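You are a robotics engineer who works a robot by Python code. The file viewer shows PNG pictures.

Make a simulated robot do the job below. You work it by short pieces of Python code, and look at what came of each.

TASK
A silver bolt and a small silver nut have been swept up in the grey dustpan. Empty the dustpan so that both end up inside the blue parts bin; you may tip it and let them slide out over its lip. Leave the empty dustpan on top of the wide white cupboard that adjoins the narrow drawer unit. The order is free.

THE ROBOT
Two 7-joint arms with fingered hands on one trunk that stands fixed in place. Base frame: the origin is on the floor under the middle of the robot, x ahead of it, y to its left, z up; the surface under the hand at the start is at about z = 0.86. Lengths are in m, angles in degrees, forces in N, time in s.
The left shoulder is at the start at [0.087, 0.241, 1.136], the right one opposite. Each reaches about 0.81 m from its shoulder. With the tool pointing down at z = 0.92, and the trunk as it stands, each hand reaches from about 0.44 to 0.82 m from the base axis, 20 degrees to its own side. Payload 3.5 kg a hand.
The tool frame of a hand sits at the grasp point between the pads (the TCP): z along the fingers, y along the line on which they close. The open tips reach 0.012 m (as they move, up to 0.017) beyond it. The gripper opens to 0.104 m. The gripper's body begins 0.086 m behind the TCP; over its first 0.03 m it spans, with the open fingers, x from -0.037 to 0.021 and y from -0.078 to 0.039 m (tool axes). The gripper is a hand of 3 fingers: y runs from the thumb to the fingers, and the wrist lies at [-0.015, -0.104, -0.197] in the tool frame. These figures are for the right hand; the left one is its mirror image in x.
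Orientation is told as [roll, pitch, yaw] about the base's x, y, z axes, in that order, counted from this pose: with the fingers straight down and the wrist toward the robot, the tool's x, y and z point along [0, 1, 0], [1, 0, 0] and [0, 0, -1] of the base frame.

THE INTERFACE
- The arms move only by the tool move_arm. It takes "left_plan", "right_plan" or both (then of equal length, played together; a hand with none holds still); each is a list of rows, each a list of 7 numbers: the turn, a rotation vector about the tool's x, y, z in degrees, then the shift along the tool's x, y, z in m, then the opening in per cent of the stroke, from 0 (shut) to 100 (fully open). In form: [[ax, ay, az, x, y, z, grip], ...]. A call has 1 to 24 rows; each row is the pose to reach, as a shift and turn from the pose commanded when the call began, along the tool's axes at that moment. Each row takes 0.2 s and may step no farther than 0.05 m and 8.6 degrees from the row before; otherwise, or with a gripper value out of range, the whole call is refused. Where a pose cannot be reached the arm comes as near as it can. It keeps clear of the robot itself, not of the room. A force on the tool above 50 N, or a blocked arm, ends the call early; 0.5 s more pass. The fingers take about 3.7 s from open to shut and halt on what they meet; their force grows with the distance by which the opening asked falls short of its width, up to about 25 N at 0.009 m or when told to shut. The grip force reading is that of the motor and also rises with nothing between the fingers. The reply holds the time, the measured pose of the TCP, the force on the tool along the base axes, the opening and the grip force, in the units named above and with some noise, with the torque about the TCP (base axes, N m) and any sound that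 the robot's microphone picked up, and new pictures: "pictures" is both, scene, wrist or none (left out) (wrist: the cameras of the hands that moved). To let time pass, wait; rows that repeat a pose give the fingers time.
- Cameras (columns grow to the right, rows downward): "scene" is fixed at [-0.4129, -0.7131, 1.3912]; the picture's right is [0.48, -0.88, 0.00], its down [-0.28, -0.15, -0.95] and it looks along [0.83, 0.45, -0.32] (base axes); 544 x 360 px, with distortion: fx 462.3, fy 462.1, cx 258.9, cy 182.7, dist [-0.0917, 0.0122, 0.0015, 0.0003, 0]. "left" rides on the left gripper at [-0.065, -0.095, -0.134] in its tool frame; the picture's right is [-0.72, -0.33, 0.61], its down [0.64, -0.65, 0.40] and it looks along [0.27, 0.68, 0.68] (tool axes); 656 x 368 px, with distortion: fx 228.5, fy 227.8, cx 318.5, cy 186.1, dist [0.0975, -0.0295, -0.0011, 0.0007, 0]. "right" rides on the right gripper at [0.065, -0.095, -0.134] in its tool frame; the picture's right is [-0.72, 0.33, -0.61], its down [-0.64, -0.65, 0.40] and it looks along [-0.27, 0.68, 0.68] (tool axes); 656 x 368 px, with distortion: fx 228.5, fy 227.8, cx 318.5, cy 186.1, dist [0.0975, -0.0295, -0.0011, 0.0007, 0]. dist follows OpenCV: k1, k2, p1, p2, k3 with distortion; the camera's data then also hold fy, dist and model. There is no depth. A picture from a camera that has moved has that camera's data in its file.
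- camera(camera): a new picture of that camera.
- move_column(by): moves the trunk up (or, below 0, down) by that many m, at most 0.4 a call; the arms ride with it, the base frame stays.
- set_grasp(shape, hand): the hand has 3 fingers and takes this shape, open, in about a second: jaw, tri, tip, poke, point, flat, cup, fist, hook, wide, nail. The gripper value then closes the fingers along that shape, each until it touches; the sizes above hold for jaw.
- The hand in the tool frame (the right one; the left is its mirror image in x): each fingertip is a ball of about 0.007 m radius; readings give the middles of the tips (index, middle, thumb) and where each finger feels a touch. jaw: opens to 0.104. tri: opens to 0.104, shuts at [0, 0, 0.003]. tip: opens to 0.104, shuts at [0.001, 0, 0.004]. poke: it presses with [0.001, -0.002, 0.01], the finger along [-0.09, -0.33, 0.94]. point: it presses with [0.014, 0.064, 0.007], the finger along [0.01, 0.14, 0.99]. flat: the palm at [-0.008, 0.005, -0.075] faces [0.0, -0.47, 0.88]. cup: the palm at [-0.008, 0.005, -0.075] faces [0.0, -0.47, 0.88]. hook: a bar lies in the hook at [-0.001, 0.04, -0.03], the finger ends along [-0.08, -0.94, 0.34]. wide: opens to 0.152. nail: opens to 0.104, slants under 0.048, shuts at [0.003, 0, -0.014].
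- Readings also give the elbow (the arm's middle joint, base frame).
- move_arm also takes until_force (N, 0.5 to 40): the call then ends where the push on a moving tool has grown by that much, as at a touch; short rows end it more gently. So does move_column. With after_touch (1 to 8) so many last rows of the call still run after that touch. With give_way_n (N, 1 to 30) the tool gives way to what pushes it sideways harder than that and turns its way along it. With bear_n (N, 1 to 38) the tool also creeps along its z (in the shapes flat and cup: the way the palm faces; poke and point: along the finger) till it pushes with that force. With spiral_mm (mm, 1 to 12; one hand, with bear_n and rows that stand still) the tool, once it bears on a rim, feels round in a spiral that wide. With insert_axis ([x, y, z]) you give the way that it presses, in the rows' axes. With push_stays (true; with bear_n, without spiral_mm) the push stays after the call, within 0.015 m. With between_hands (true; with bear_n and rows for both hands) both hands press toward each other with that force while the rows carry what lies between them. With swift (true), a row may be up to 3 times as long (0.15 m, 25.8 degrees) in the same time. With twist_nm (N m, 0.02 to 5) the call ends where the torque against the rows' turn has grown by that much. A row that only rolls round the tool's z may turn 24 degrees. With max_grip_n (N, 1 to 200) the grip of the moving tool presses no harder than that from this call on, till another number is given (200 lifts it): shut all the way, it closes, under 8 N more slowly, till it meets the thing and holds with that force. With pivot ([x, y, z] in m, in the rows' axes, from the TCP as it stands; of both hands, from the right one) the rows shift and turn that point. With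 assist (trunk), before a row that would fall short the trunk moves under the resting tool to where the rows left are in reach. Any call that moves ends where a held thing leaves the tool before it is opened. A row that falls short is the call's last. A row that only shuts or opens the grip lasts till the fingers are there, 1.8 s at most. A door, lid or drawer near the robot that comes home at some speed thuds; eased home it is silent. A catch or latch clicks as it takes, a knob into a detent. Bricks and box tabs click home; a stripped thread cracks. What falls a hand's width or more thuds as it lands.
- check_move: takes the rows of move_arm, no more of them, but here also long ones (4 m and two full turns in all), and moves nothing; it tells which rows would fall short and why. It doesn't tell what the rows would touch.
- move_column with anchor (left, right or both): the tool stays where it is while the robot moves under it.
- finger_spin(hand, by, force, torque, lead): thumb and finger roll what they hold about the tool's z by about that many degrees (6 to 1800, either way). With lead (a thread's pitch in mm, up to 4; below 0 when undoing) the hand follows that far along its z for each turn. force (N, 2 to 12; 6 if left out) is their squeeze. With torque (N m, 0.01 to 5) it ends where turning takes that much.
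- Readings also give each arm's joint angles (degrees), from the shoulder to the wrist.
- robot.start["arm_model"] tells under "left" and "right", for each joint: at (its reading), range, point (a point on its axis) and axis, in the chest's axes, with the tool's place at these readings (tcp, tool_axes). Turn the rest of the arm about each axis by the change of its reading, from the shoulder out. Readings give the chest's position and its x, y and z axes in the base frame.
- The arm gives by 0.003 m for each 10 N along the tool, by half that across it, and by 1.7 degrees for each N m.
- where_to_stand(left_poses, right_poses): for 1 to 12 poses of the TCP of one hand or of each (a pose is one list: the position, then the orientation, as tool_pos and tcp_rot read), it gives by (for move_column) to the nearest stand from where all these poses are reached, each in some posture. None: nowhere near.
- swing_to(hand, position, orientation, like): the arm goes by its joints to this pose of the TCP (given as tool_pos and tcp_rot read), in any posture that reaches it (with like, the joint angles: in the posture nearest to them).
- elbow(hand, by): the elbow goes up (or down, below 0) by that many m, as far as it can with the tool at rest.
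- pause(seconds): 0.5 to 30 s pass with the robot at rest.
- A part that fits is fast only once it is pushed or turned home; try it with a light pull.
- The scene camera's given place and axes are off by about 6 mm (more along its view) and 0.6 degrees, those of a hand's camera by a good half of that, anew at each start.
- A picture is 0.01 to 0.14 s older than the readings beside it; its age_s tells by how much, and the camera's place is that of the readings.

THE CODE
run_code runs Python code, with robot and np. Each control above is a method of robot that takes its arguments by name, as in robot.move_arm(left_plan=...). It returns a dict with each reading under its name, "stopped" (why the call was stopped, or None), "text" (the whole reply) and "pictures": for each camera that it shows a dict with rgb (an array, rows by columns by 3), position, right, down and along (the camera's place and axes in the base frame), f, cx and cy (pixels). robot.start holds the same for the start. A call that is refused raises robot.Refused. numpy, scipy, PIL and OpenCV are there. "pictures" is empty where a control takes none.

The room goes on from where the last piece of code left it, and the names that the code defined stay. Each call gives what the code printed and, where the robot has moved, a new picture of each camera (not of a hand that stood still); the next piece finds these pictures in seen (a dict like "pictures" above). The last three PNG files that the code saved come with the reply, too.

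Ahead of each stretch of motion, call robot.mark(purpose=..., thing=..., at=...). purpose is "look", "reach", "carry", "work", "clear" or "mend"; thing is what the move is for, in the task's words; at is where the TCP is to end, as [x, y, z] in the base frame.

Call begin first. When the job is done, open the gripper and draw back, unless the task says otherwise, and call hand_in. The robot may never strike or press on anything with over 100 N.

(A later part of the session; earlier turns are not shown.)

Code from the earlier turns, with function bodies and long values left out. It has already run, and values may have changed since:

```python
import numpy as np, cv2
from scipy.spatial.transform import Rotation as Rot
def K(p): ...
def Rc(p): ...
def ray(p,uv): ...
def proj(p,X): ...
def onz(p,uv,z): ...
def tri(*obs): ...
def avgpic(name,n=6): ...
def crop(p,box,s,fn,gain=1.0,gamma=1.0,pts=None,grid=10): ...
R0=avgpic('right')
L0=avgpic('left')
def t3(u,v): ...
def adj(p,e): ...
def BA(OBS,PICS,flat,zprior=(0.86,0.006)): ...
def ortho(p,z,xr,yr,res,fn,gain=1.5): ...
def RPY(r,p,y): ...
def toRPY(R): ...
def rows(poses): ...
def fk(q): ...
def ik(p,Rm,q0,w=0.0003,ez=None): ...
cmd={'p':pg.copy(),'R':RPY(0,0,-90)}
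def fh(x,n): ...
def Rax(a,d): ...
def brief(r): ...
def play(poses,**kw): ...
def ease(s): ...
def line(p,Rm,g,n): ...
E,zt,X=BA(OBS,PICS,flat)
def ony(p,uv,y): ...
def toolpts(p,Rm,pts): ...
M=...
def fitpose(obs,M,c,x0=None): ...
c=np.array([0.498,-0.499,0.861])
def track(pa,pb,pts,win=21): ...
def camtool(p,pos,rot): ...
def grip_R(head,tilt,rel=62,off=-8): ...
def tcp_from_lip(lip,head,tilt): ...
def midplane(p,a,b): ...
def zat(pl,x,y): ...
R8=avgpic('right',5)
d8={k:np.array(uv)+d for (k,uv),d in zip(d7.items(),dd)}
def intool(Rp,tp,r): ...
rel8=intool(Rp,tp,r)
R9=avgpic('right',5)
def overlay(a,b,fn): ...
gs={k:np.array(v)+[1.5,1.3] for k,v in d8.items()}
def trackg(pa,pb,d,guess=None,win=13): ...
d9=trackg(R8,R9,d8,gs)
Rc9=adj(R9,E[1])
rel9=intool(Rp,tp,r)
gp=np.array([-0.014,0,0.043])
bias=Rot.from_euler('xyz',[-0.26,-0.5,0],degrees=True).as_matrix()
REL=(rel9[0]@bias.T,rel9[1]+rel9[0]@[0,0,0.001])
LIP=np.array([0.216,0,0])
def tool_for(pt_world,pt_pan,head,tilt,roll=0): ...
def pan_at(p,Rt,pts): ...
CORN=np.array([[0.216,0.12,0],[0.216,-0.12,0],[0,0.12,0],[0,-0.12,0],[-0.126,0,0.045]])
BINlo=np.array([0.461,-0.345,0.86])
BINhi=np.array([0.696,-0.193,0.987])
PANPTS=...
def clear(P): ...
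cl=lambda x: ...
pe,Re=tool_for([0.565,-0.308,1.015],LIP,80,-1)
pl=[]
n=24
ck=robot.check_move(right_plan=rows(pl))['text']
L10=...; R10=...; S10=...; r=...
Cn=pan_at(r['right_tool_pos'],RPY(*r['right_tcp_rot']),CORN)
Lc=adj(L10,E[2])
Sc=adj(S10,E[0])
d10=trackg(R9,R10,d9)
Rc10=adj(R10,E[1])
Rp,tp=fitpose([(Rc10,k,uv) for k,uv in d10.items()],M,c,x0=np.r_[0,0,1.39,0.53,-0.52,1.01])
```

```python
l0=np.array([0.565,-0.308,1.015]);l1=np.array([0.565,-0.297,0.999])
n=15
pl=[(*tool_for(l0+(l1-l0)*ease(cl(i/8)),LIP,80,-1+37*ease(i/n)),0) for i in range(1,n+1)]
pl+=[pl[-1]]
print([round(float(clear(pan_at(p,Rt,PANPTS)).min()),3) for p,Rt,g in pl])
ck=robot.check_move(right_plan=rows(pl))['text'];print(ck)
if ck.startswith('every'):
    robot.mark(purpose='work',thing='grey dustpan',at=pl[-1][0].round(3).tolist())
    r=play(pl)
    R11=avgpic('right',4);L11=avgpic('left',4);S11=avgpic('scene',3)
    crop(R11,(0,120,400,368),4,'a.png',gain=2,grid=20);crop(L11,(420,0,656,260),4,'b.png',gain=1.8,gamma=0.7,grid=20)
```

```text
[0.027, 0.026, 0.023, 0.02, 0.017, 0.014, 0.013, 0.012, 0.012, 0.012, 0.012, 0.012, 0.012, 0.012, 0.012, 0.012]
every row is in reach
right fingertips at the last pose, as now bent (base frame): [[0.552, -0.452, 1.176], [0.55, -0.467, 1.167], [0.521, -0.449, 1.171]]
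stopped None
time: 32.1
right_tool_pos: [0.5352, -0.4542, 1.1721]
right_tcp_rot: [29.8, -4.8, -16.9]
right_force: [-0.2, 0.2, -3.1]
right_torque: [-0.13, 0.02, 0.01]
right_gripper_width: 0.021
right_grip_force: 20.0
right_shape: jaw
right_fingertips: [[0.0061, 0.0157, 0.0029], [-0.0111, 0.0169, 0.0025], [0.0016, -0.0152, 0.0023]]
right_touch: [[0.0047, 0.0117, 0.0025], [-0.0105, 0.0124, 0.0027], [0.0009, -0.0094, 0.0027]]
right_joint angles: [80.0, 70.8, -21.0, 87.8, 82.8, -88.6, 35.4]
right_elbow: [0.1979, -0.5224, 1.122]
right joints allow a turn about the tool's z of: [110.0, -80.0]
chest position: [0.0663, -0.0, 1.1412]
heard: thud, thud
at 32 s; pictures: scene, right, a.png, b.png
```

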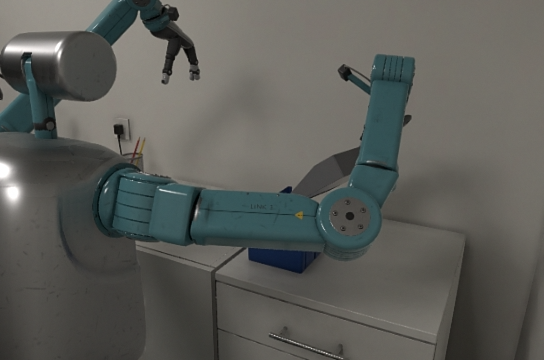

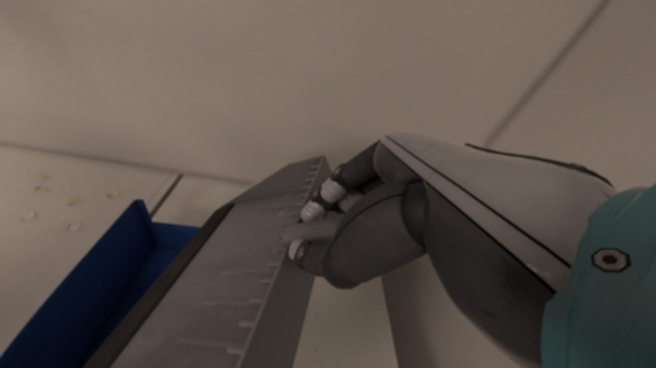

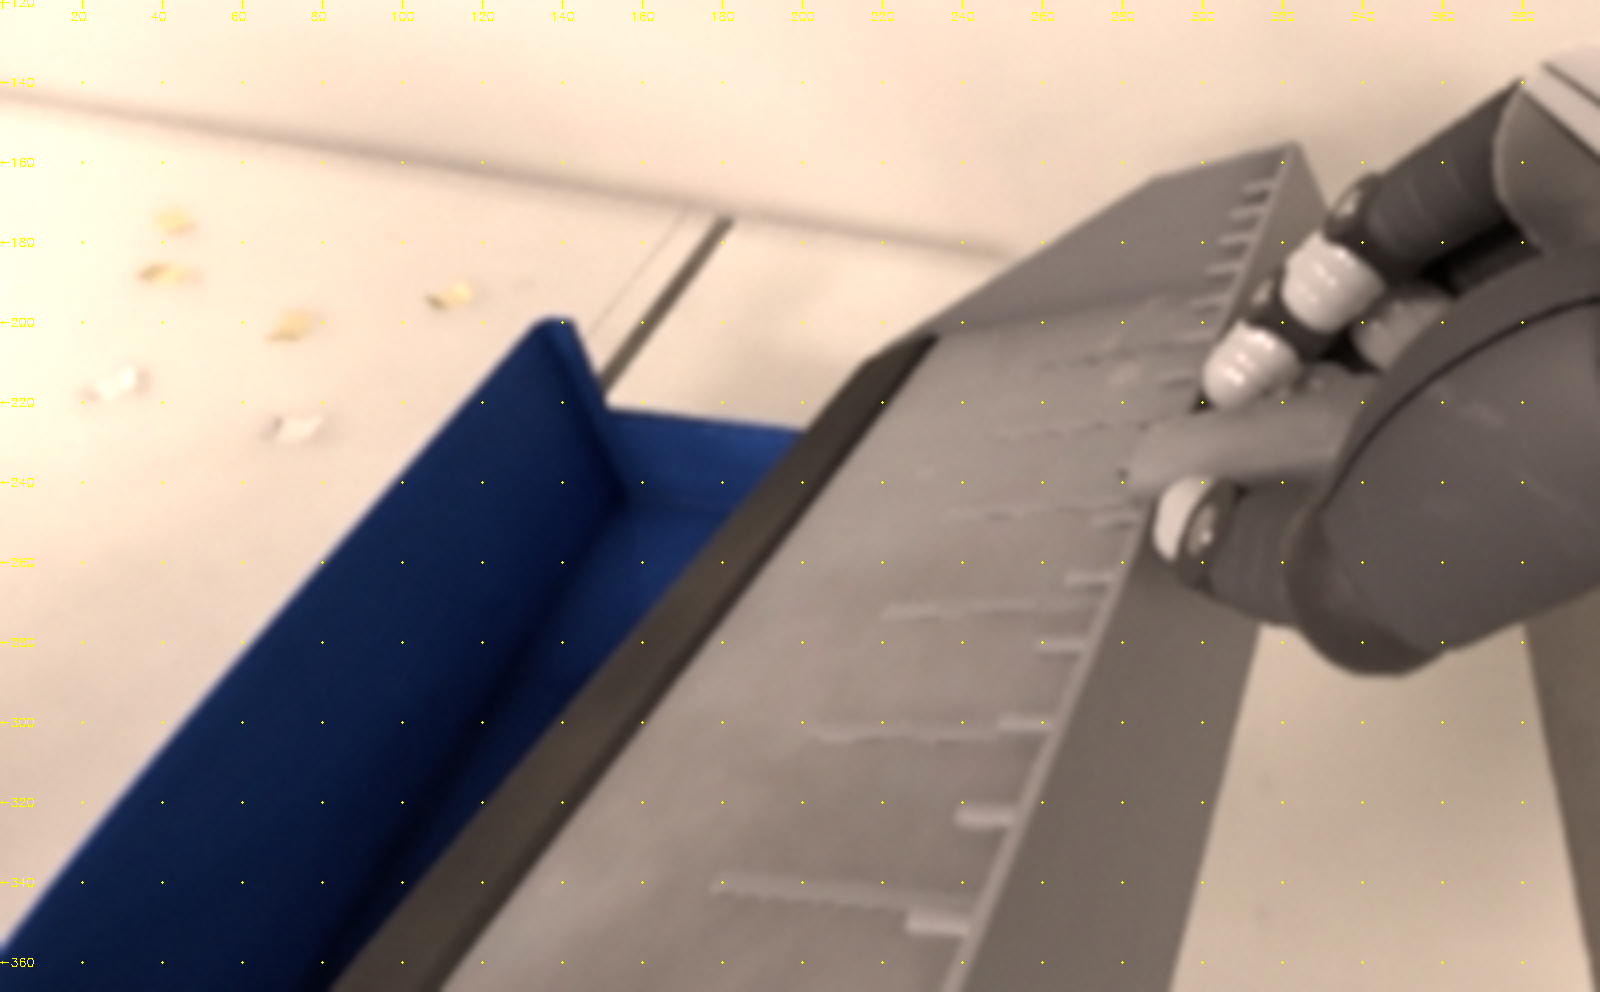

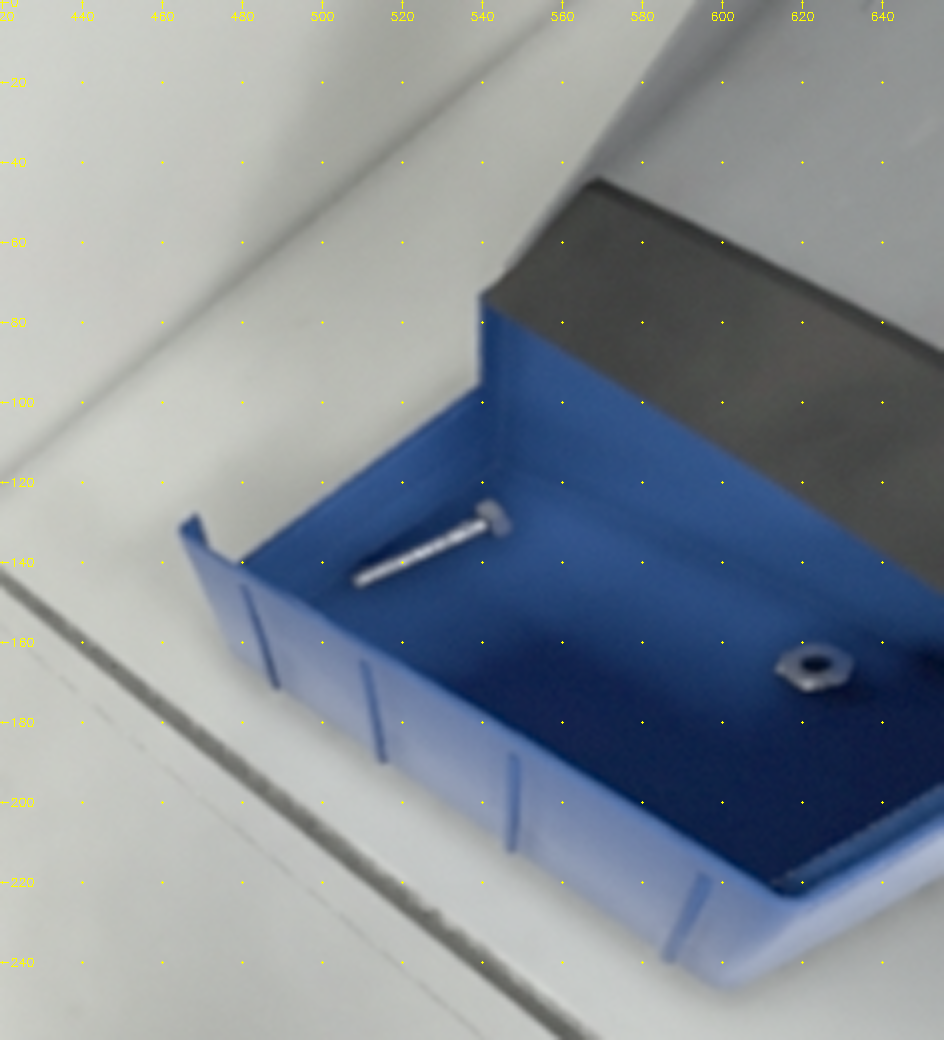

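```python
Lc=adj(L11,E[2]);L=adj(L0,E[2])
obs=[onz(L,t3(*uv),0.863) for uv in [(1196,521),(1172,582),(1248,596),(1162,642),(1090,687),(1034,679),(1140,1035),(1152,1050),(1140,1070),(1122,1050)]]
obs=np.array(obs+[[0.627,0.238,0.861],[0.55,0.2,0.861]]);print(obs)
print('cupboard corner',onz(L,t3(1897,970),0.861),onz(L,t3(1862,930),0.861),onz(L,t3(1480,1102),0.861))
print('cupboard corner tri',tri((L,t3(1897,970)),(adj(R0,E[1]),t3(70,522))),tri((L,t3(1862,930)),(adj(R0,E[1]),t3(120,497))))
HAND=[([0,0.027,0.003],.008),([0,-0.027,0.003],.008)]+[([x,0.042,-0.006],.01) for x in(.01,-.012)]+[([x,0.057,-0.027],.012) for x in(.012,-.014)]+[([x,0.037,-0.073],.017) for x in(.012,-.018)]
HAND+=[([x,0.03-0.08*s,-0.082-0.045*s],.021) for x in (-0.02,0.004) for s in np.linspace(0,1,6)]+[([-0.008,-0.005,-0.12],.015),([-0.015,-0.065,-0.145],.04),([-0.015,-0.104,-0.197],.05)]
HP=np.array([h[0] for h in HAND]);HR=np.array([h[1] for h in HAND])
def hclear(p,Rt): return float((clear(p+HP@Rt.T)-HR).min())
res=[]
for H in range(45,80,3):
  for bx in np.arange(0.47,0.55,0.005):
    for by in np.arange(-0.095,-0.04,0.005):
        p,Rt=tool_for([bx,by,0.861],[0,0,0],H,0)
        o=(obs-[bx,by,0])@Rax('z',H)
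        dob=np.hypot(np.maximum(np.maximum(-o[:,0],o[:,0]-0.216),0),np.maximum(abs(o[:,1])-0.12,0)).min()-0.005
        C=pan_at(p,Rt,CORN[:4])
        v=(dob,C[:,0].min()-0.375,C[:,1].min()+0.155,hclear(p,Rt),clear(pan_at(p,Rt,PANPTS[-20:])).min())
        res.append((min(v),H,bx,by,*v))
res.sort(reverse=True);print(np.array(res[:8]))
crop(L11,(300,100,656,368),4,'b.png',gain=1.6,grid=20)
```

```text
[[ 0.799 -0.06   0.863]
 [ 0.763 -0.009  0.863]
 [ 0.708 -0.05   0.863]
 [ 0.721  0.03   0.863]
 [ 0.728  0.108  0.863]
 [ 0.772  0.153  0.863]
 [ 0.49   0.205  0.863]
 [ 0.48   0.202  0.863]
 [ 0.474  0.216  0.863]
 [ 0.488  0.223  0.863]
 [ 0.627  0.238  0.861]
 [ 0.55   0.2    0.861]]
cupboard corner [ 0.379 -0.148  0.861] [ 0.396 -0.151  0.861] [0.396 0.038 0.861]
cupboard corner tri (array([ 0.378, -0.148,  0.859]), [0.0002, 0.0002]) (array([ 0.396, -0.15 ,  0.864]), [0.0003, 0.0003])
[[ 0.018 57.     0.495 -0.055  0.018  0.019  0.035  0.023  0.037]
 [ 0.018 57.     0.495 -0.05   0.018  0.019  0.04   0.028  0.04 ]
 [ 0.018 60.     0.505 -0.055  0.018  0.026  0.04   0.02   0.025]
 [ 0.016 57.     0.5   -0.05   0.016  0.024  0.04   0.028  0.037]
 [ 0.016 63.     0.515 -0.055  0.016  0.033  0.046  0.019  0.021]
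 [ 0.016 60.     0.51  -0.05   0.016  0.031  0.045  0.025  0.029]
 [ 0.015 57.     0.495 -0.06   0.015  0.019  0.03   0.019  0.033]
 [ 0.015 60.     0.505 -0.06   0.017  0.026  0.035  0.015  0.021]]
at 32 s; pictures: b.png
```

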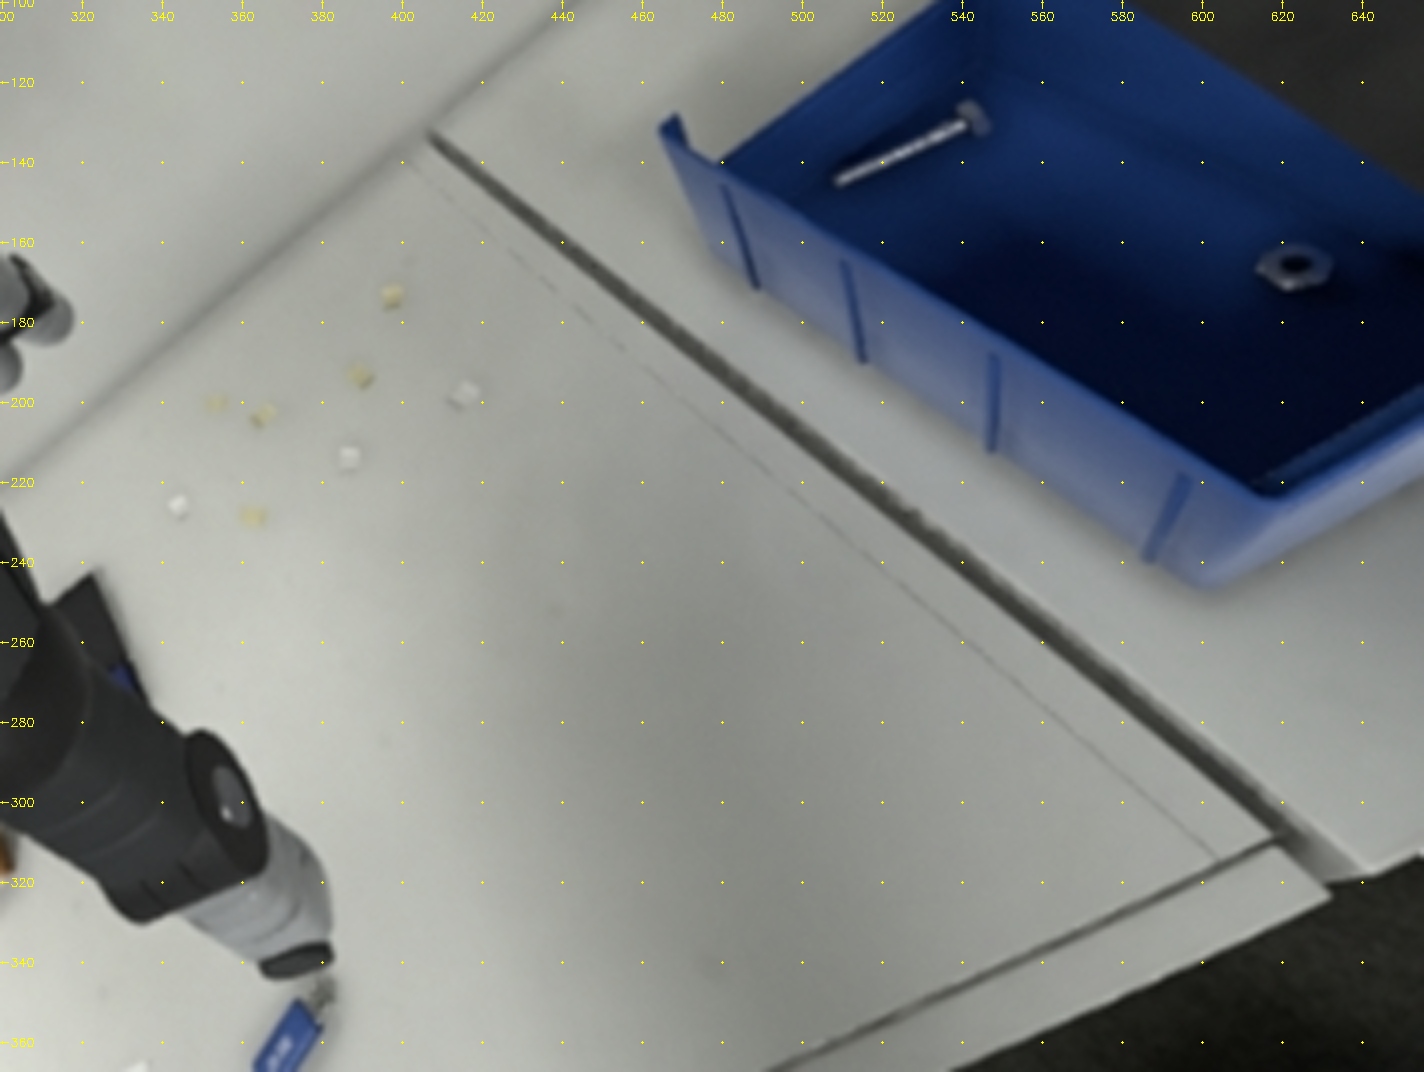

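```python
from scipy.interpolate import PchipInterpolator
B0=pan_at(cmd['p'],cmd['R'],[[0,0,0]])[0];print(B0)
kn=np.array([[*B0,80,36],[0.545,-0.35,1.075,77,13],[0.55,-0.19,1.025,71,2],[0.54,-0.07,1.0,63,0],[0.515,-0.048,0.935,58.5,0],[0.498,-0.052,0.885,57,0]])
tt=np.r_[0,np.cumsum(np.linalg.norm(np.diff(kn[:,:3],axis=0),axis=1))];tt/=tt[-1]
sp=PchipInterpolator(tt,kn);n=24
pl=[]
for i in range(1,n+1):
    v=sp(ease(i/n));pl.append((*tool_for(v[:3],[0,0,0],v[3],v[4]),0))
print([round(float(clear(pan_at(p,Rt,PANPTS)).min()),3) for p,Rt,g in pl]);print([round(hclear(p,Rt),3) for p,Rt,g in pl])
print([round(float(np.linalg.norm(a[0]-b[0])),3) for a,b in zip(pl,pl[1:])])
print(robot.check_move(right_plan=rows(pl))['text'])
pf,Rf=tool_for([0.495,-0.054,0.859],[0,0,0],57,0)
print(robot.check_move(right_plan=rows(pl[2:]+[(pf,Rf,0),(pf+[0.02,0,0.1],Rf,0)]))['text'])
q=np.array(r['right_joint angles'])
for p,Rm,g in pl[3::4]+[(pf,Rf,0)]:
    q,e,pts=ik(np.array(p),Rm,q);print(np.array(p),q.round(0),round(e,3),'elbow',pts[3],'wrist',pts[5])
```

```text
[ 0.535 -0.469  1.126]
[0.013, 0.014, 0.018, 0.022, 0.027, 0.033, 0.038, 0.045, 0.049, 0.049, 0.046, 0.041, 0.035, 0.031, 0.048, 0.063, 0.051, 0.035, 0.032, 0.034, 0.035, 0.036, 0.037, 0.037]
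[0.198, 0.194, 0.186, 0.176, 0.164, 0.15, 0.136, 0.124, 0.109, 0.097, 0.085, 0.074, 0.065, 0.06, 0.061, 0.061, 0.052, 0.038, 0.03, 0.029, 0.028, 0.027, 0.026, 0.026]
[0.006, 0.009, 0.013, 0.017, 0.02, 0.024, 0.027, 0.03, 0.032, 0.034, 0.035, 0.035, 0.04, 0.038, 0.028, 0.021, 0.03, 0.027, 0.02, 0.016, 0.012, 0.007, 0.002]
every row is in reach
right fingertips at the last pose, as now bent (base frame): [[0.502, -0.071, 0.937], [0.499, -0.077, 0.921], [0.477, -0.053, 0.933]]
every row is in reach
right fingertips at the last pose, as now bent (base frame): [[0.519, -0.073, 1.011], [0.515, -0.079, 0.995], [0.494, -0.055, 1.007]]
[ 0.537 -0.428  1.16 ] [ 70.  74. -17.  93.  89. -80.  43.] 0.0 elbow [ 0.18  -0.528  1.113] wrist [ 0.388 -0.518  1.3  ]
[ 0.542 -0.349  1.123] [ 41.  68.   4. 110.  84. -67.  62.] 0.0 elbow [ 0.168 -0.521  1.054] wrist [ 0.381 -0.465  1.226]
[ 0.543 -0.226  1.079] [ 37.  50.  -3. 129.  54. -67.  89.] 0.0 elbow [ 0.2   -0.47   0.973] wrist [ 0.369 -0.343  1.157]
[ 0.532 -0.089  1.051] [ 43.  23. -28. 138.  11. -86. 106.] 0.0 elbow [ 0.258 -0.348  0.91 ] wrist [ 0.341 -0.183  1.12 ]
[ 0.499 -0.061  0.967] [ 28.  21. -42. 139. -15. -81. 113.] 0.0 elbow [ 0.193 -0.329  0.866] wrist [ 0.299 -0.134  1.036]
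[ 0.487 -0.064  0.932] [ 21.  23. -44. 138. -21. -75. 117.] 0.0 elbow [ 0.16  -0.34   0.859] wrist [ 0.286 -0.135  1.002]
[ 0.484 -0.066  0.906] [ 18.  25. -44. 136. -24. -69. 120.] 0.0 elbow [ 0.143 -0.349  0.858] wrist [ 0.283 -0.137  0.976]
at 32 s; pictures: scene
```

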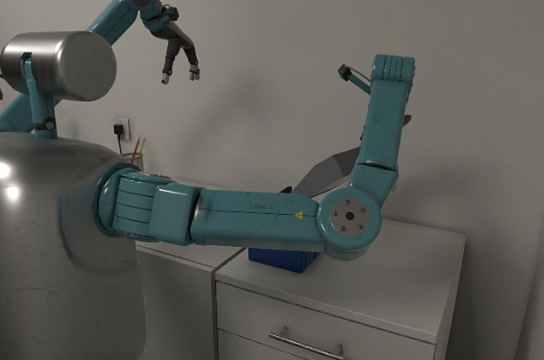

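```python
robot.mark(purpose='carry',thing='grey dustpan',at=pf.round(3).tolist())
r=play(pl)
R12=avgpic('right',4);L12=avgpic('left',4);S12=avgpic('scene',3)
Cn=pan_at(r['right_tool_pos'],RPY(*r['right_tcp_rot']),CORN);print(Cn)
crop(L12,(300,100,656,368),4,'b.png',gain=1.6,grid=20,pts=proj(adj(L12,E[2]),Cn))
overlay(R9,R12,'a.png')
```

```text
stopped None
time: 37.5
right_tool_pos: [0.4884, -0.065, 0.933]
right_tcp_rot: [65.4, 0.4, -41.3]
right_force: [-0.4, 0.5, -2.3]
right_torque: [-0.25, 0.14, -0.01]
right_gripper_width: 0.0205
right_grip_force: 20.3
right_shape: jaw
right_fingertips: [[0.0061, 0.0157, 0.0029], [-0.0111, 0.0169, 0.0025], [0.0003, -0.0145, 0.0027]]
right_touch: [[0.0051, 0.012, 0.0034], [-0.012, 0.0129, 0.0033], [0.0005, -0.0099, 0.0026]]
right_joint angles: [33.5, 32.4, -56.1, 137.8, -19.8, -79.3, 131.7]
right_elbow: [0.2061, -0.3834, 0.8943]
right joints allow a turn about the tool's z of: [70.0, -200.0]
chest position: [0.0664, 0.0001, 1.1409]
[[ 0.516  0.194  0.886]
 [ 0.718  0.063  0.886]
 [ 0.399  0.013  0.886]
 [ 0.6   -0.118  0.885]
 [ 0.431 -0.158  0.93 ]]
at 38 s; pictures: scene, right, b.png, a.png
```

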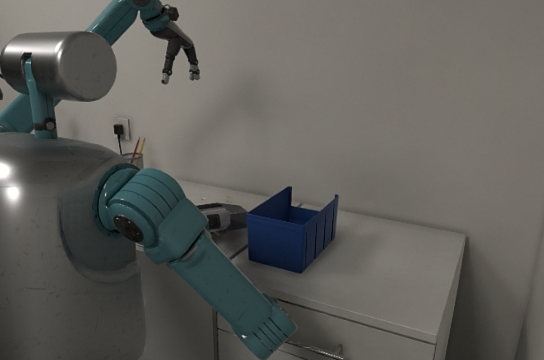

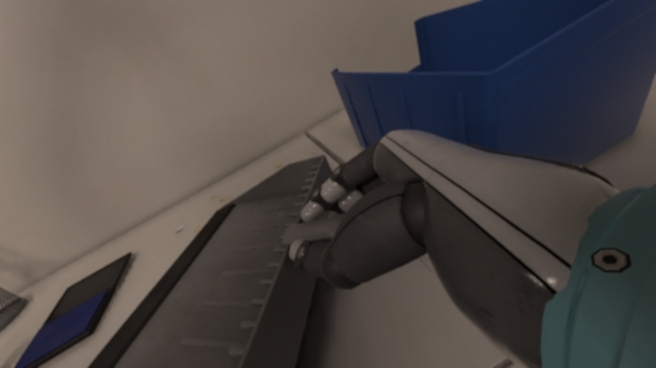

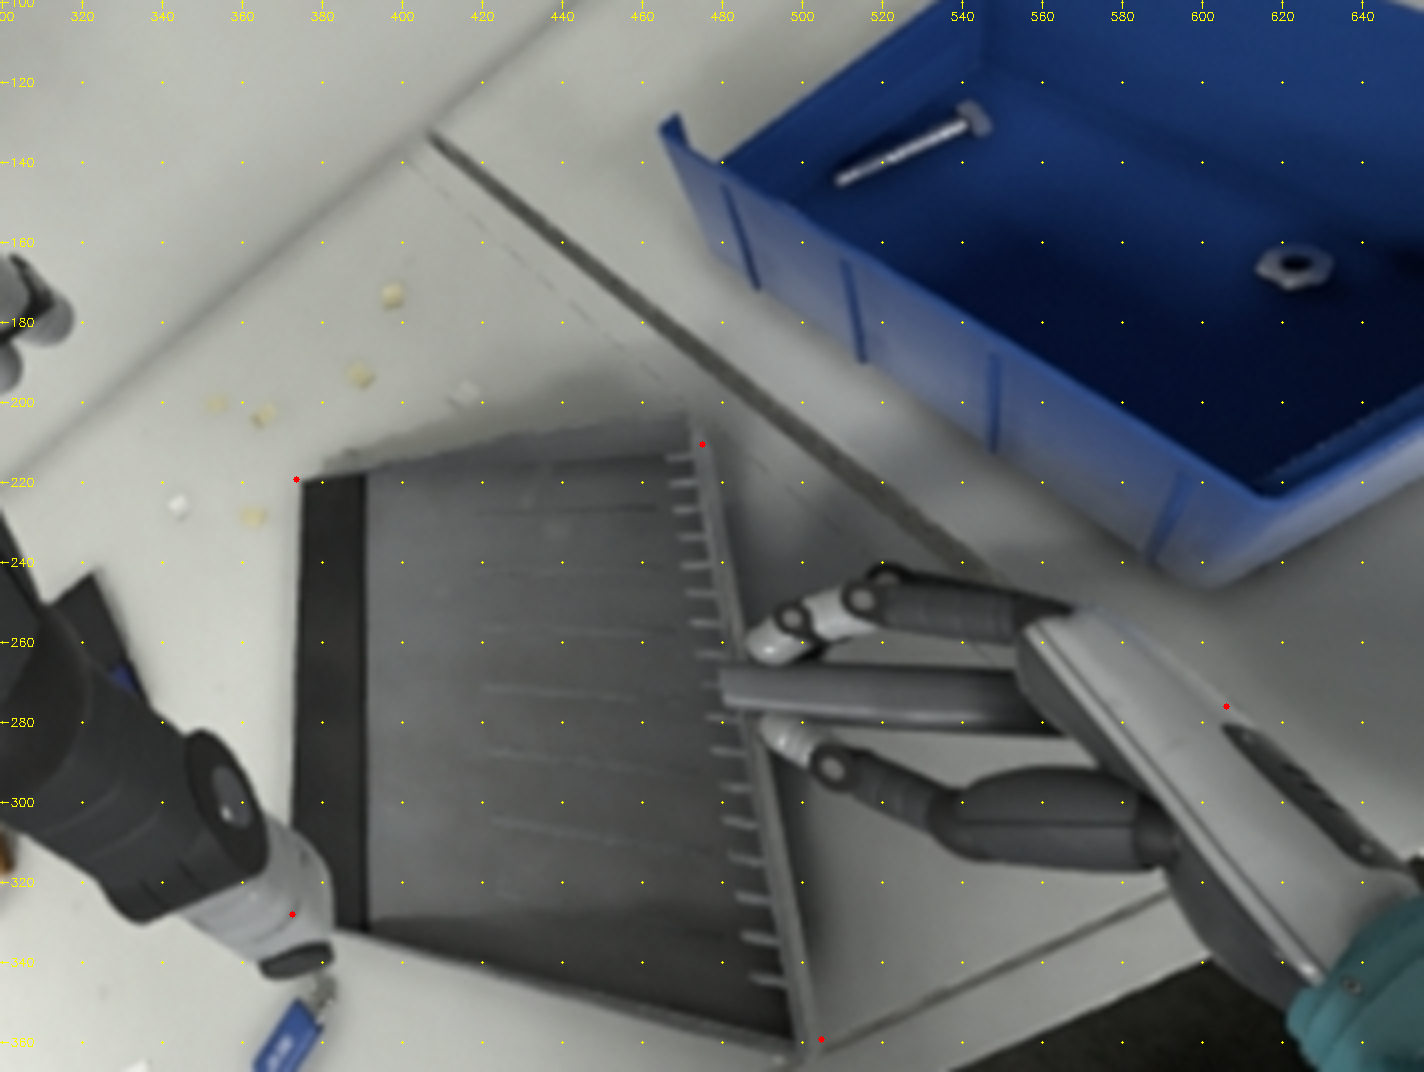

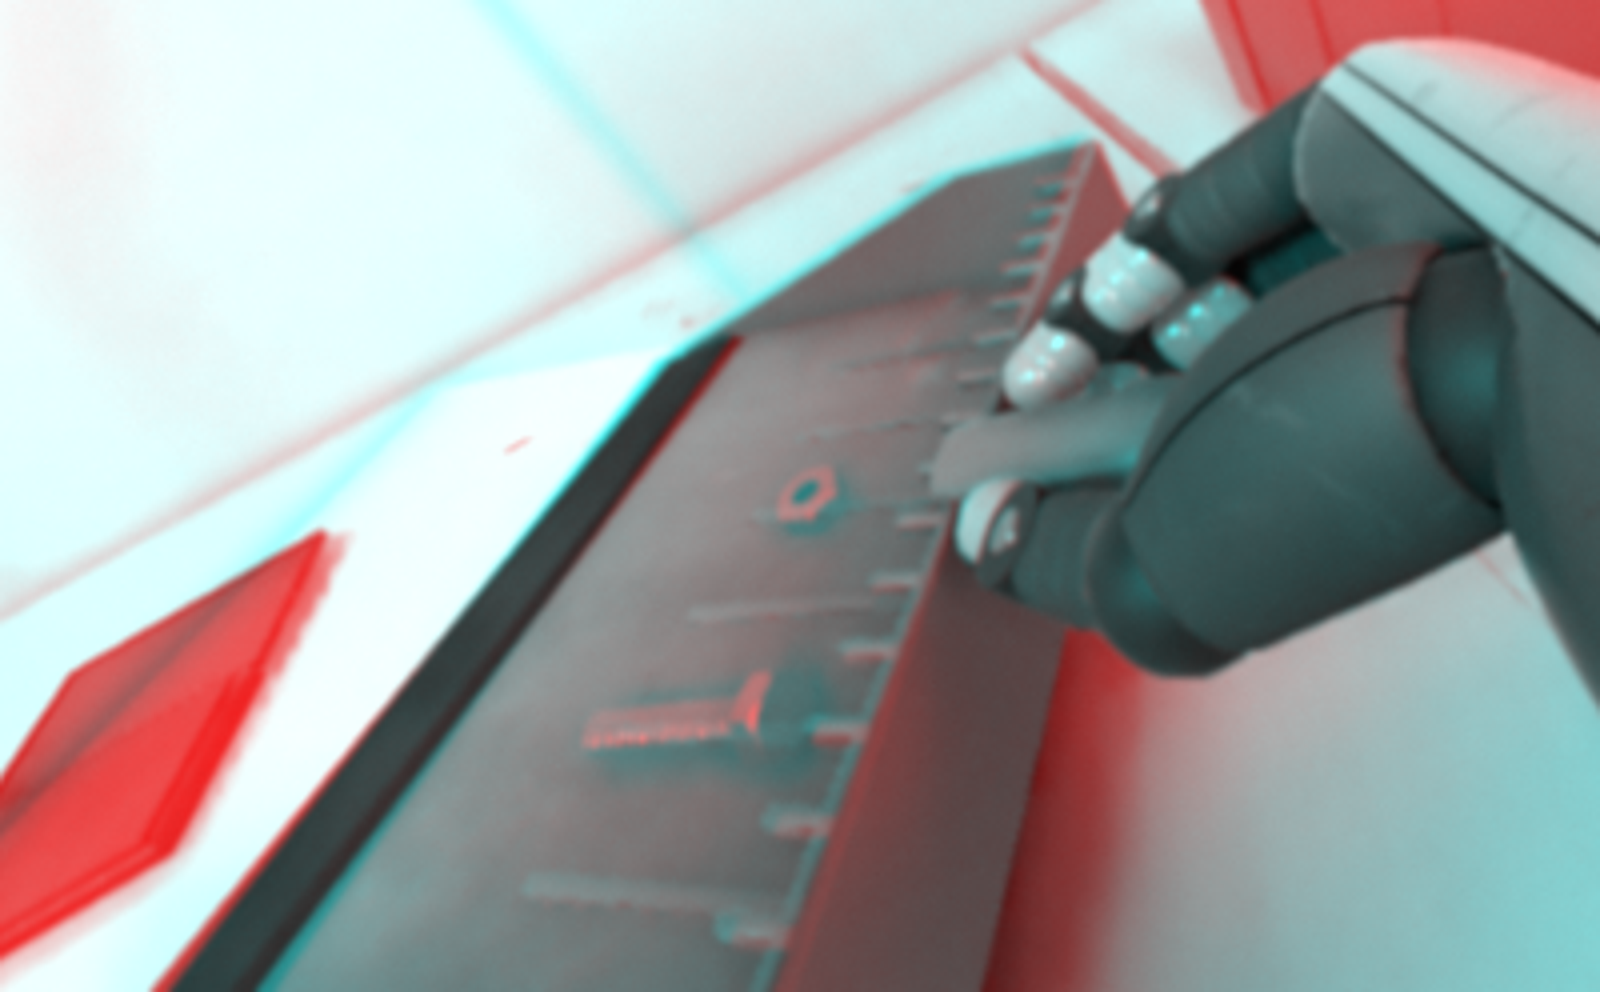

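```python
pf,Rf=tool_for([0.497,-0.053,0.858],[0,0,0],57,0)
robot.mark(purpose='carry',thing='grey dustpan',at=pf.round(3).tolist())
pl=[(cmd['p']+(pf-cmd['p'])*s,Rf,0) for s in (0.15,0.33,0.5,0.65,0.77,0.86,0.92,0.965,1.0)]
r=play(pl,until_force=3.5)
print(pan_at(r['right_tool_pos'],RPY(*r['right_tcp_rot']),CORN))
```

```text
stopped stopped in row 9 (right hand): the force on the tool changed by as much as was asked; the commanded pose now lies on the row's line, as far along as the tool got
time: 40.0
right_tool_pos: [0.4855, -0.0648, 0.9077]
right_tcp_rot: [65.2, 0.1, -41.3]
right_force: [-0.3, 0.3, -0.9]
right_torque: [-0.19, 0.1, -0.01]
right_gripper_width: 0.0204
right_grip_force: 20.0
right_shape: jaw
right_fingertips: [[0.0061, 0.0157, 0.0029], [-0.0106, 0.0175, 0.004], [0.0003, -0.0145, 0.0027]]
right_touch: [[0.005, 0.0117, 0.0032], [-0.0124, 0.0123, 0.0032], [-0.0002, -0.0103, 0.0024]]
right_joint angles: [31.4, 33.6, -57.8, 135.3, -23.2, -75.8, 134.4]
right_elbow: [0.1921, -0.3861, 0.8919]
right joints allow a turn about the tool's z of: [80.0, -210.0]
chest position: [0.0673, -0.0004, 1.1391]
stopped in row 9 (right hand): the force on the tool changed by as much as was asked; the commanded pose now lies on the row's line, as far along as the tool got
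[[ 0.513  0.194  0.86 ]
 [ 0.715  0.063  0.86 ]
 [ 0.396  0.013  0.86 ]
 [ 0.597 -0.118  0.861]
 [ 0.428 -0.158  0.905]]
at 40 s; pictures: scene, right
```

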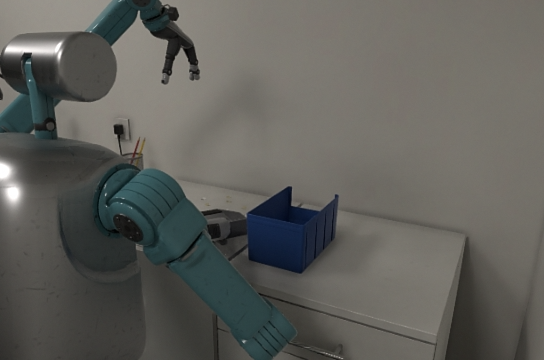

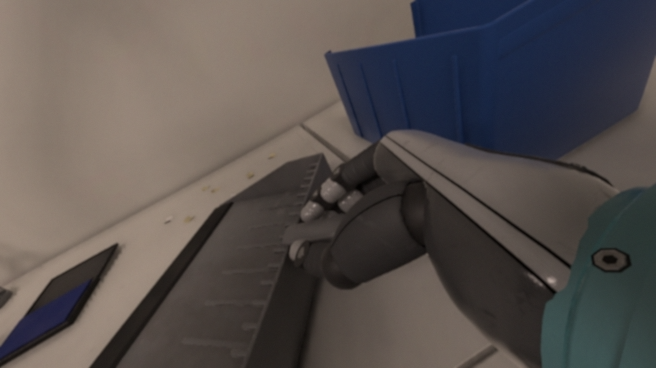

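```python
p0=cmd['p'].copy();Rs=cmd['R']
pl=[(p0,Rs,42)];n=12
for i in range(1,n+1):
    s=ease(i/n);s2=ease(cl((i-3)/(n-3)))
    pl.append((p0+np.array([0,0,0.115])*s+np.array([-0.02,-0.03,0])*s2,Rax('z',57+10*s2)@Rax('y',25*s2)@Rax('z',-57)@Rs,42+58*min(1,i/11)))
print([round(hclear(p,Rt),3) for p,Rt,g in pl])
ck=robot.check_move(right_plan=rows(pl))['text'];print(ck)
if ck.startswith('every'):
    robot.mark(purpose='clear',thing='grey dustpan',at=pl[-1][0].round(3).tolist())
    r=play(pl)
    L13=avgpic('left',4);S13=avgpic('scene',3)
    crop(L13,(200,60,656,368),3,'b.png',gain=1.6,gamma=0.85,grid=0)
    crop(S13,(130,130,400,300),5,'a.png',gain=1.6,grid=0)
```

```text
[0.026, 0.026, 0.026, 0.026, 0.025, 0.023, 0.019, 0.023, 0.034, 0.046, 0.051, 0.054, 0.056]
right hand would fall short: row 8, 9, 10, 11, 12, 13 (row 8: joint 4 at its end (1 is at the shoulder); short by 0.01 m and 2.0 degrees; the last pose is in reach with the trunk moved by 0.05 m; with assist the robot looks for a place from which the rows are in reach)
right fingertips at the last pose, as now bent (base frame): [[0.483, -0.098, 1.026], [0.479, -0.11, 1.014], [0.454, -0.087, 1.021]]
at 40 s; pictures: scene
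```

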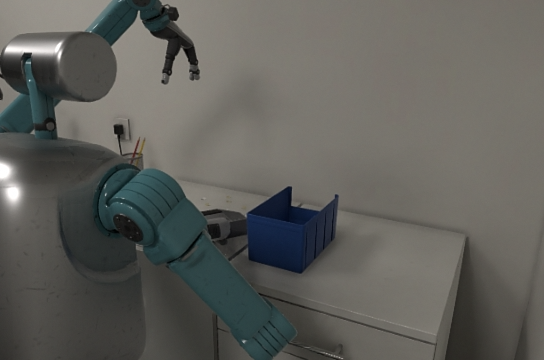

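```python
for dx in (0.0,0.01,0.02,0.03):
    pl=[(p0,Rs,42)];n=12
    for i in range(1,n+1):
        s=ease(i/n);s2=ease(cl((i-1)/(n-1)));s3=ease(cl((i-3)/6))
        pl.append((p0+np.array([0,0,0.125])*s+np.array([dx,0,0])*s3,Rax('z',57+10*s2)@Rax('y',35*s2)@Rax('z',-57)@Rs,42+58*min(1,i/11)))
    hc=[round(hclear(p,Rt),3) for p,Rt,g in pl];print(hc)
    ck=robot.check_move(right_plan=rows(pl))['text'];print(dx,ck)
    if ck.startswith('every'): break
if ck.startswith('every') and min(hc)>0.018:
    robot.mark(purpose='clear',thing='grey dustpan',at=pl[-1][0].round(3).tolist())
    r=play(pl)
    L13=avgpic('left',4);S13=avgpic('scene',3)
    crop(L13,(200,60,656,368),3,'b.png',gain=1.6,gamma=0.85,grid=0)
    crop(S13,(130,130,400,300),5,'a.png',gain=1.6,grid=0)
```

```text
[0.026, 0.026, 0.026, 0.026, 0.026, 0.027, 0.034, 0.048, 0.065, 0.076, 0.083, 0.089, 0.091]
0.0 every row is in reach
right fingertips at the last pose, as now bent (base frame): [[0.503, -0.067, 1.035], [0.499, -0.081, 1.026], [0.474, -0.057, 1.03]]
stopped None
time: 44.1
right_tool_pos: [0.4856, -0.0656, 1.033]
right_tcp_rot: [30.6, -4.5, -29.8]
right_force: [0.1, 0.3, 0.5]
right_torque: [-0.04, -0.03, 0.01]
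right_gripper_width: 0.0977
right_grip_force: 0.1
right_shape: jaw
right_fingertips: [[0.0058, 0.0577, 0.0023], [-0.0106, 0.0597, 0.004], [0.0005, -0.0585, 0.0022]]
right_joint angles: [82.1, 26.6, -59.8, 133.9, 36.0, -115.1, 116.1]
right_elbow: [0.3599, -0.3481, 1.0585]
right joints allow a turn about the tool's z of: [50.0, -90.0]
chest position: [0.0676, -0.0004, 1.1388]
at 48 s; pictures: scene, right, b.png, a.png
```

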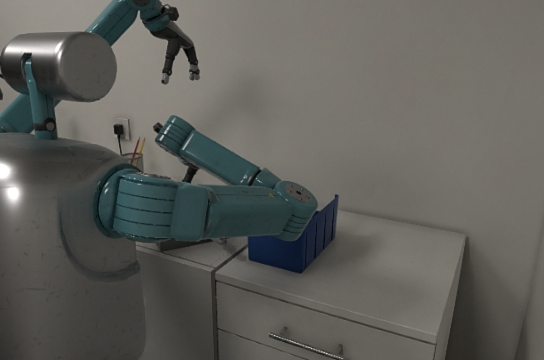

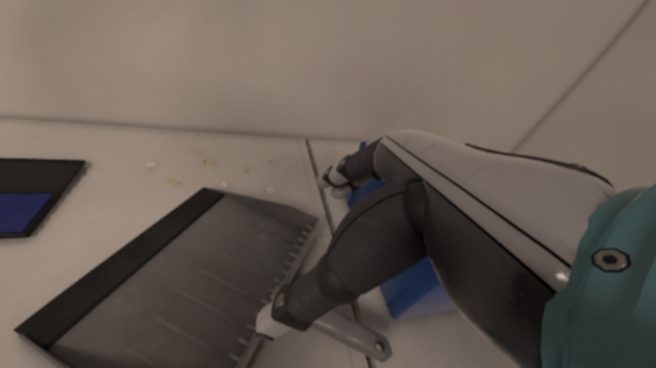

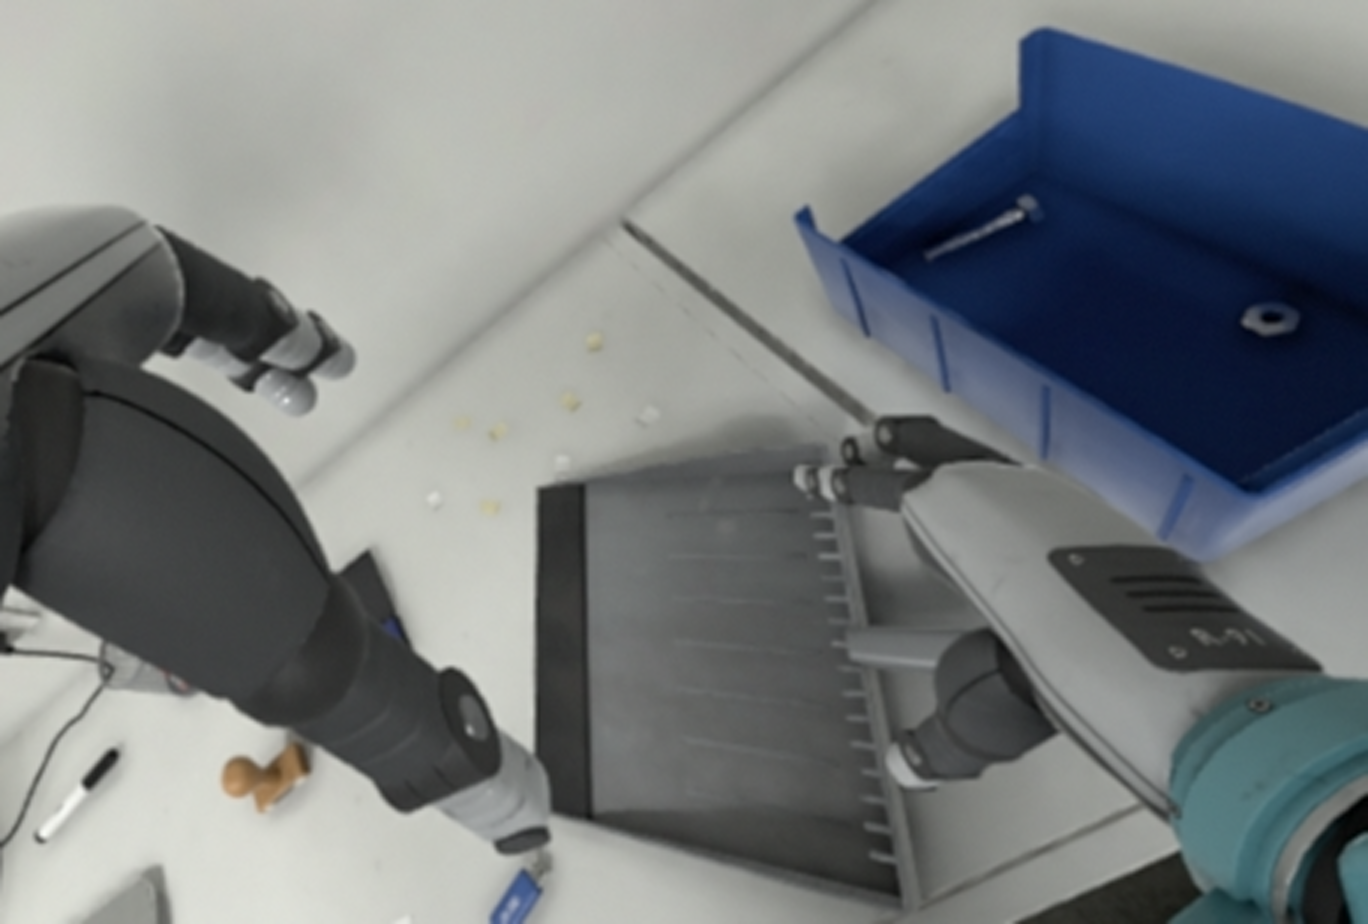

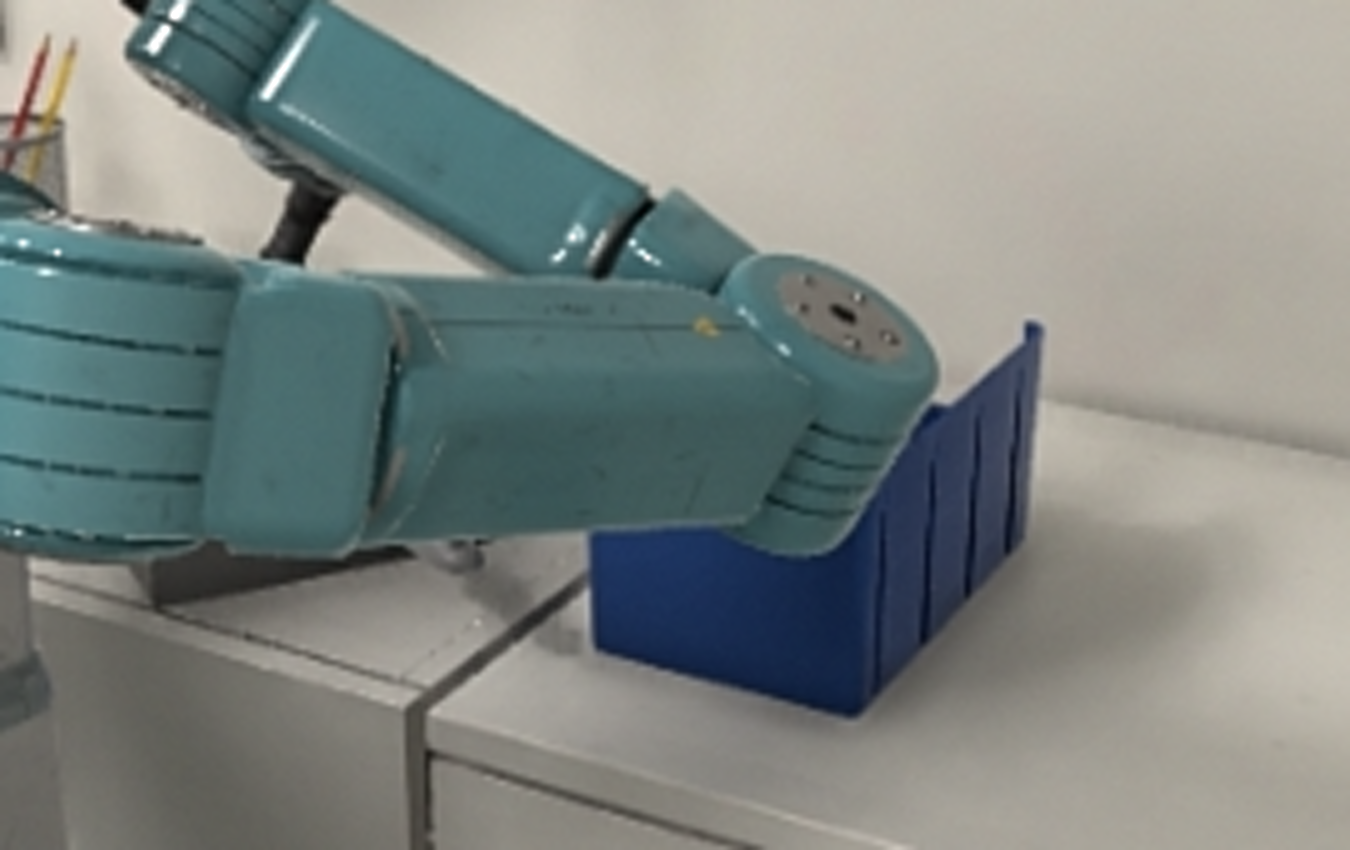

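```python
L14=avgpic('left',3);R14=avgpic('right',3)
Rc14=adj(R14,E[1])
print('lip corners',onz(Rc14,(14,330),0.861),onz(Rc14,(205,186.5),0.861),'back right',onz(Rc14,(318,218),0.909),'hole',onz(Rc14,(381,346),0.921))
print('moved since start (px): bin, crumbs, usb',track(L0,L14,[(465,132),(548,69),(398,173),(415,198),(344,226),(363,229),(372,358)],15).round(1).tolist())
print('moved since last (px): bolt, nut, pan',track(L13,L14,[(525,137),(623,166),(380,222)],15).round(1).tolist())
crop(R14,(0,100,480,368),3,'a.png',gain=1.6,grid=0)
```

```text
lip corners [0.515 0.193 0.861] [0.716 0.056 0.861] back right [ 0.597 -0.119  0.909] hole [ 0.43  -0.146  0.921]
moved since start (px): bin, crumbs, usb [[-0.4000000059604645, 0.6000000238418579], [-0.6000000238418579, 0.6000000238418579], [12.0, -41.599998474121094], [119.9000015258789, -113.19999694824219], [-17.899999618530273, -18.700000762939453], [-43.20000076293945, -24.0], [0.10000000149011612, -0.0]]
moved since last (px): bolt, nut, pan [[0.10000000149011612, -0.10000000149011612], [0.0, 0.0], [-0.0, 0.0]]
at 53 s; pictures: a.png
```

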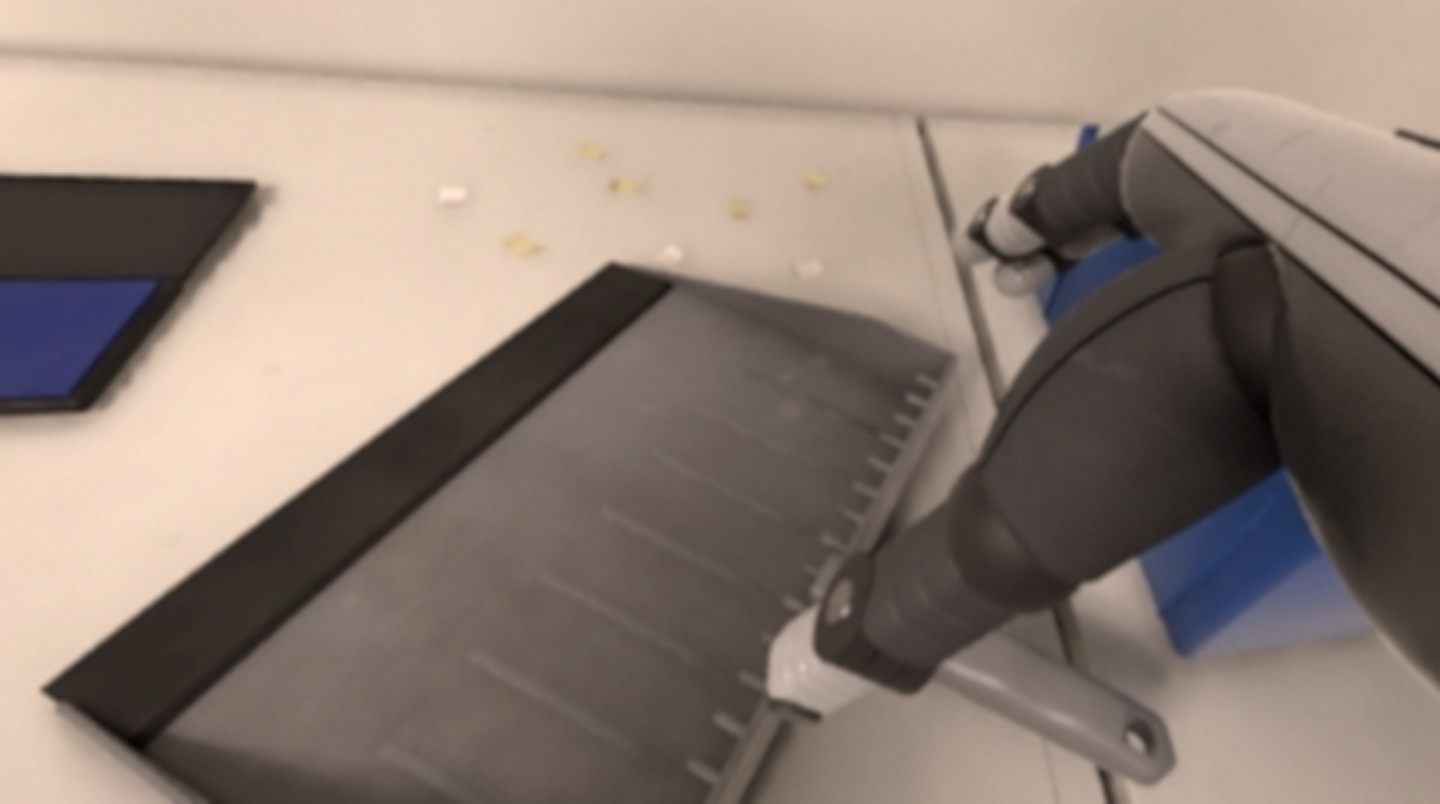

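```python
r2=robot.pause(seconds=0.5);brief(r2)
L15=avgpic('left',2);R15=avgpic('right',2)
print(track(L13,L15,[(525,137),(623,166),(380,222),(497,357),(372,358)],15).round(2).tolist())
print(track(R14,R15,[(16,330),(205,187),(381,346),(84,161),(326,180),(280,298)],15).round(2).tolist())
print(trackg(L0,L15,{i:v for i,v in enumerate([(398,173),(415,198),(344,226),(363,229),(387,214)])}))
```

```text
stopped None
time: 55.1
right_tool_pos: [0.4853, -0.0655, 1.0332]
right_tcp_rot: [30.7, -4.5, -29.8]
right_force: [0.4, -0.5, -0.6]
right_mean force: [0.07, -0.17, -0.19]
right_torque: [-0.02, 0.0, 0.0]
right_gripper_width: 0.0977
right_grip_force: 0.0
right_shape: jaw
right_fingertips: [[0.0058, 0.0577, 0.0023], [-0.0106, 0.0597, 0.004], [0.0005, -0.0585, 0.0022]]
right_joint angles: [82.1, 26.6, -59.8, 133.9, 35.9, -115.0, 116.1]
right_elbow: [0.3599, -0.3481, 1.0585]
chest position: [0.0674, -0.0004, 1.1388]
[[-0.05999999865889549, -0.009999999776482582], [0.009999999776482582, -0.0], [-0.019999999552965164, -0.0], [-0.019999999552965164, -0.07000000029802322], [0.009999999776482582, -0.029999999329447746]]
[[-0.009999999776482582, -0.009999999776482582], [-0.019999999552965164, -0.009999999776482582], [-0.009999999776482582, -0.029999999329447746], [0.0, -0.009999999776482582], [-0.0, -0.0], [-0.009999999776482582, 0.0]]
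{0: array([398.005, 172.985], dtype=float32), 1: array([414.946, 197.963], dtype=float32), 2: array([344.094, 226.055], dtype=float32), 3: array([363.038, 228.974], dtype=float32), 4: array([386.949, 213.865], dtype=float32)}
at 57 s; pictures: scene
```

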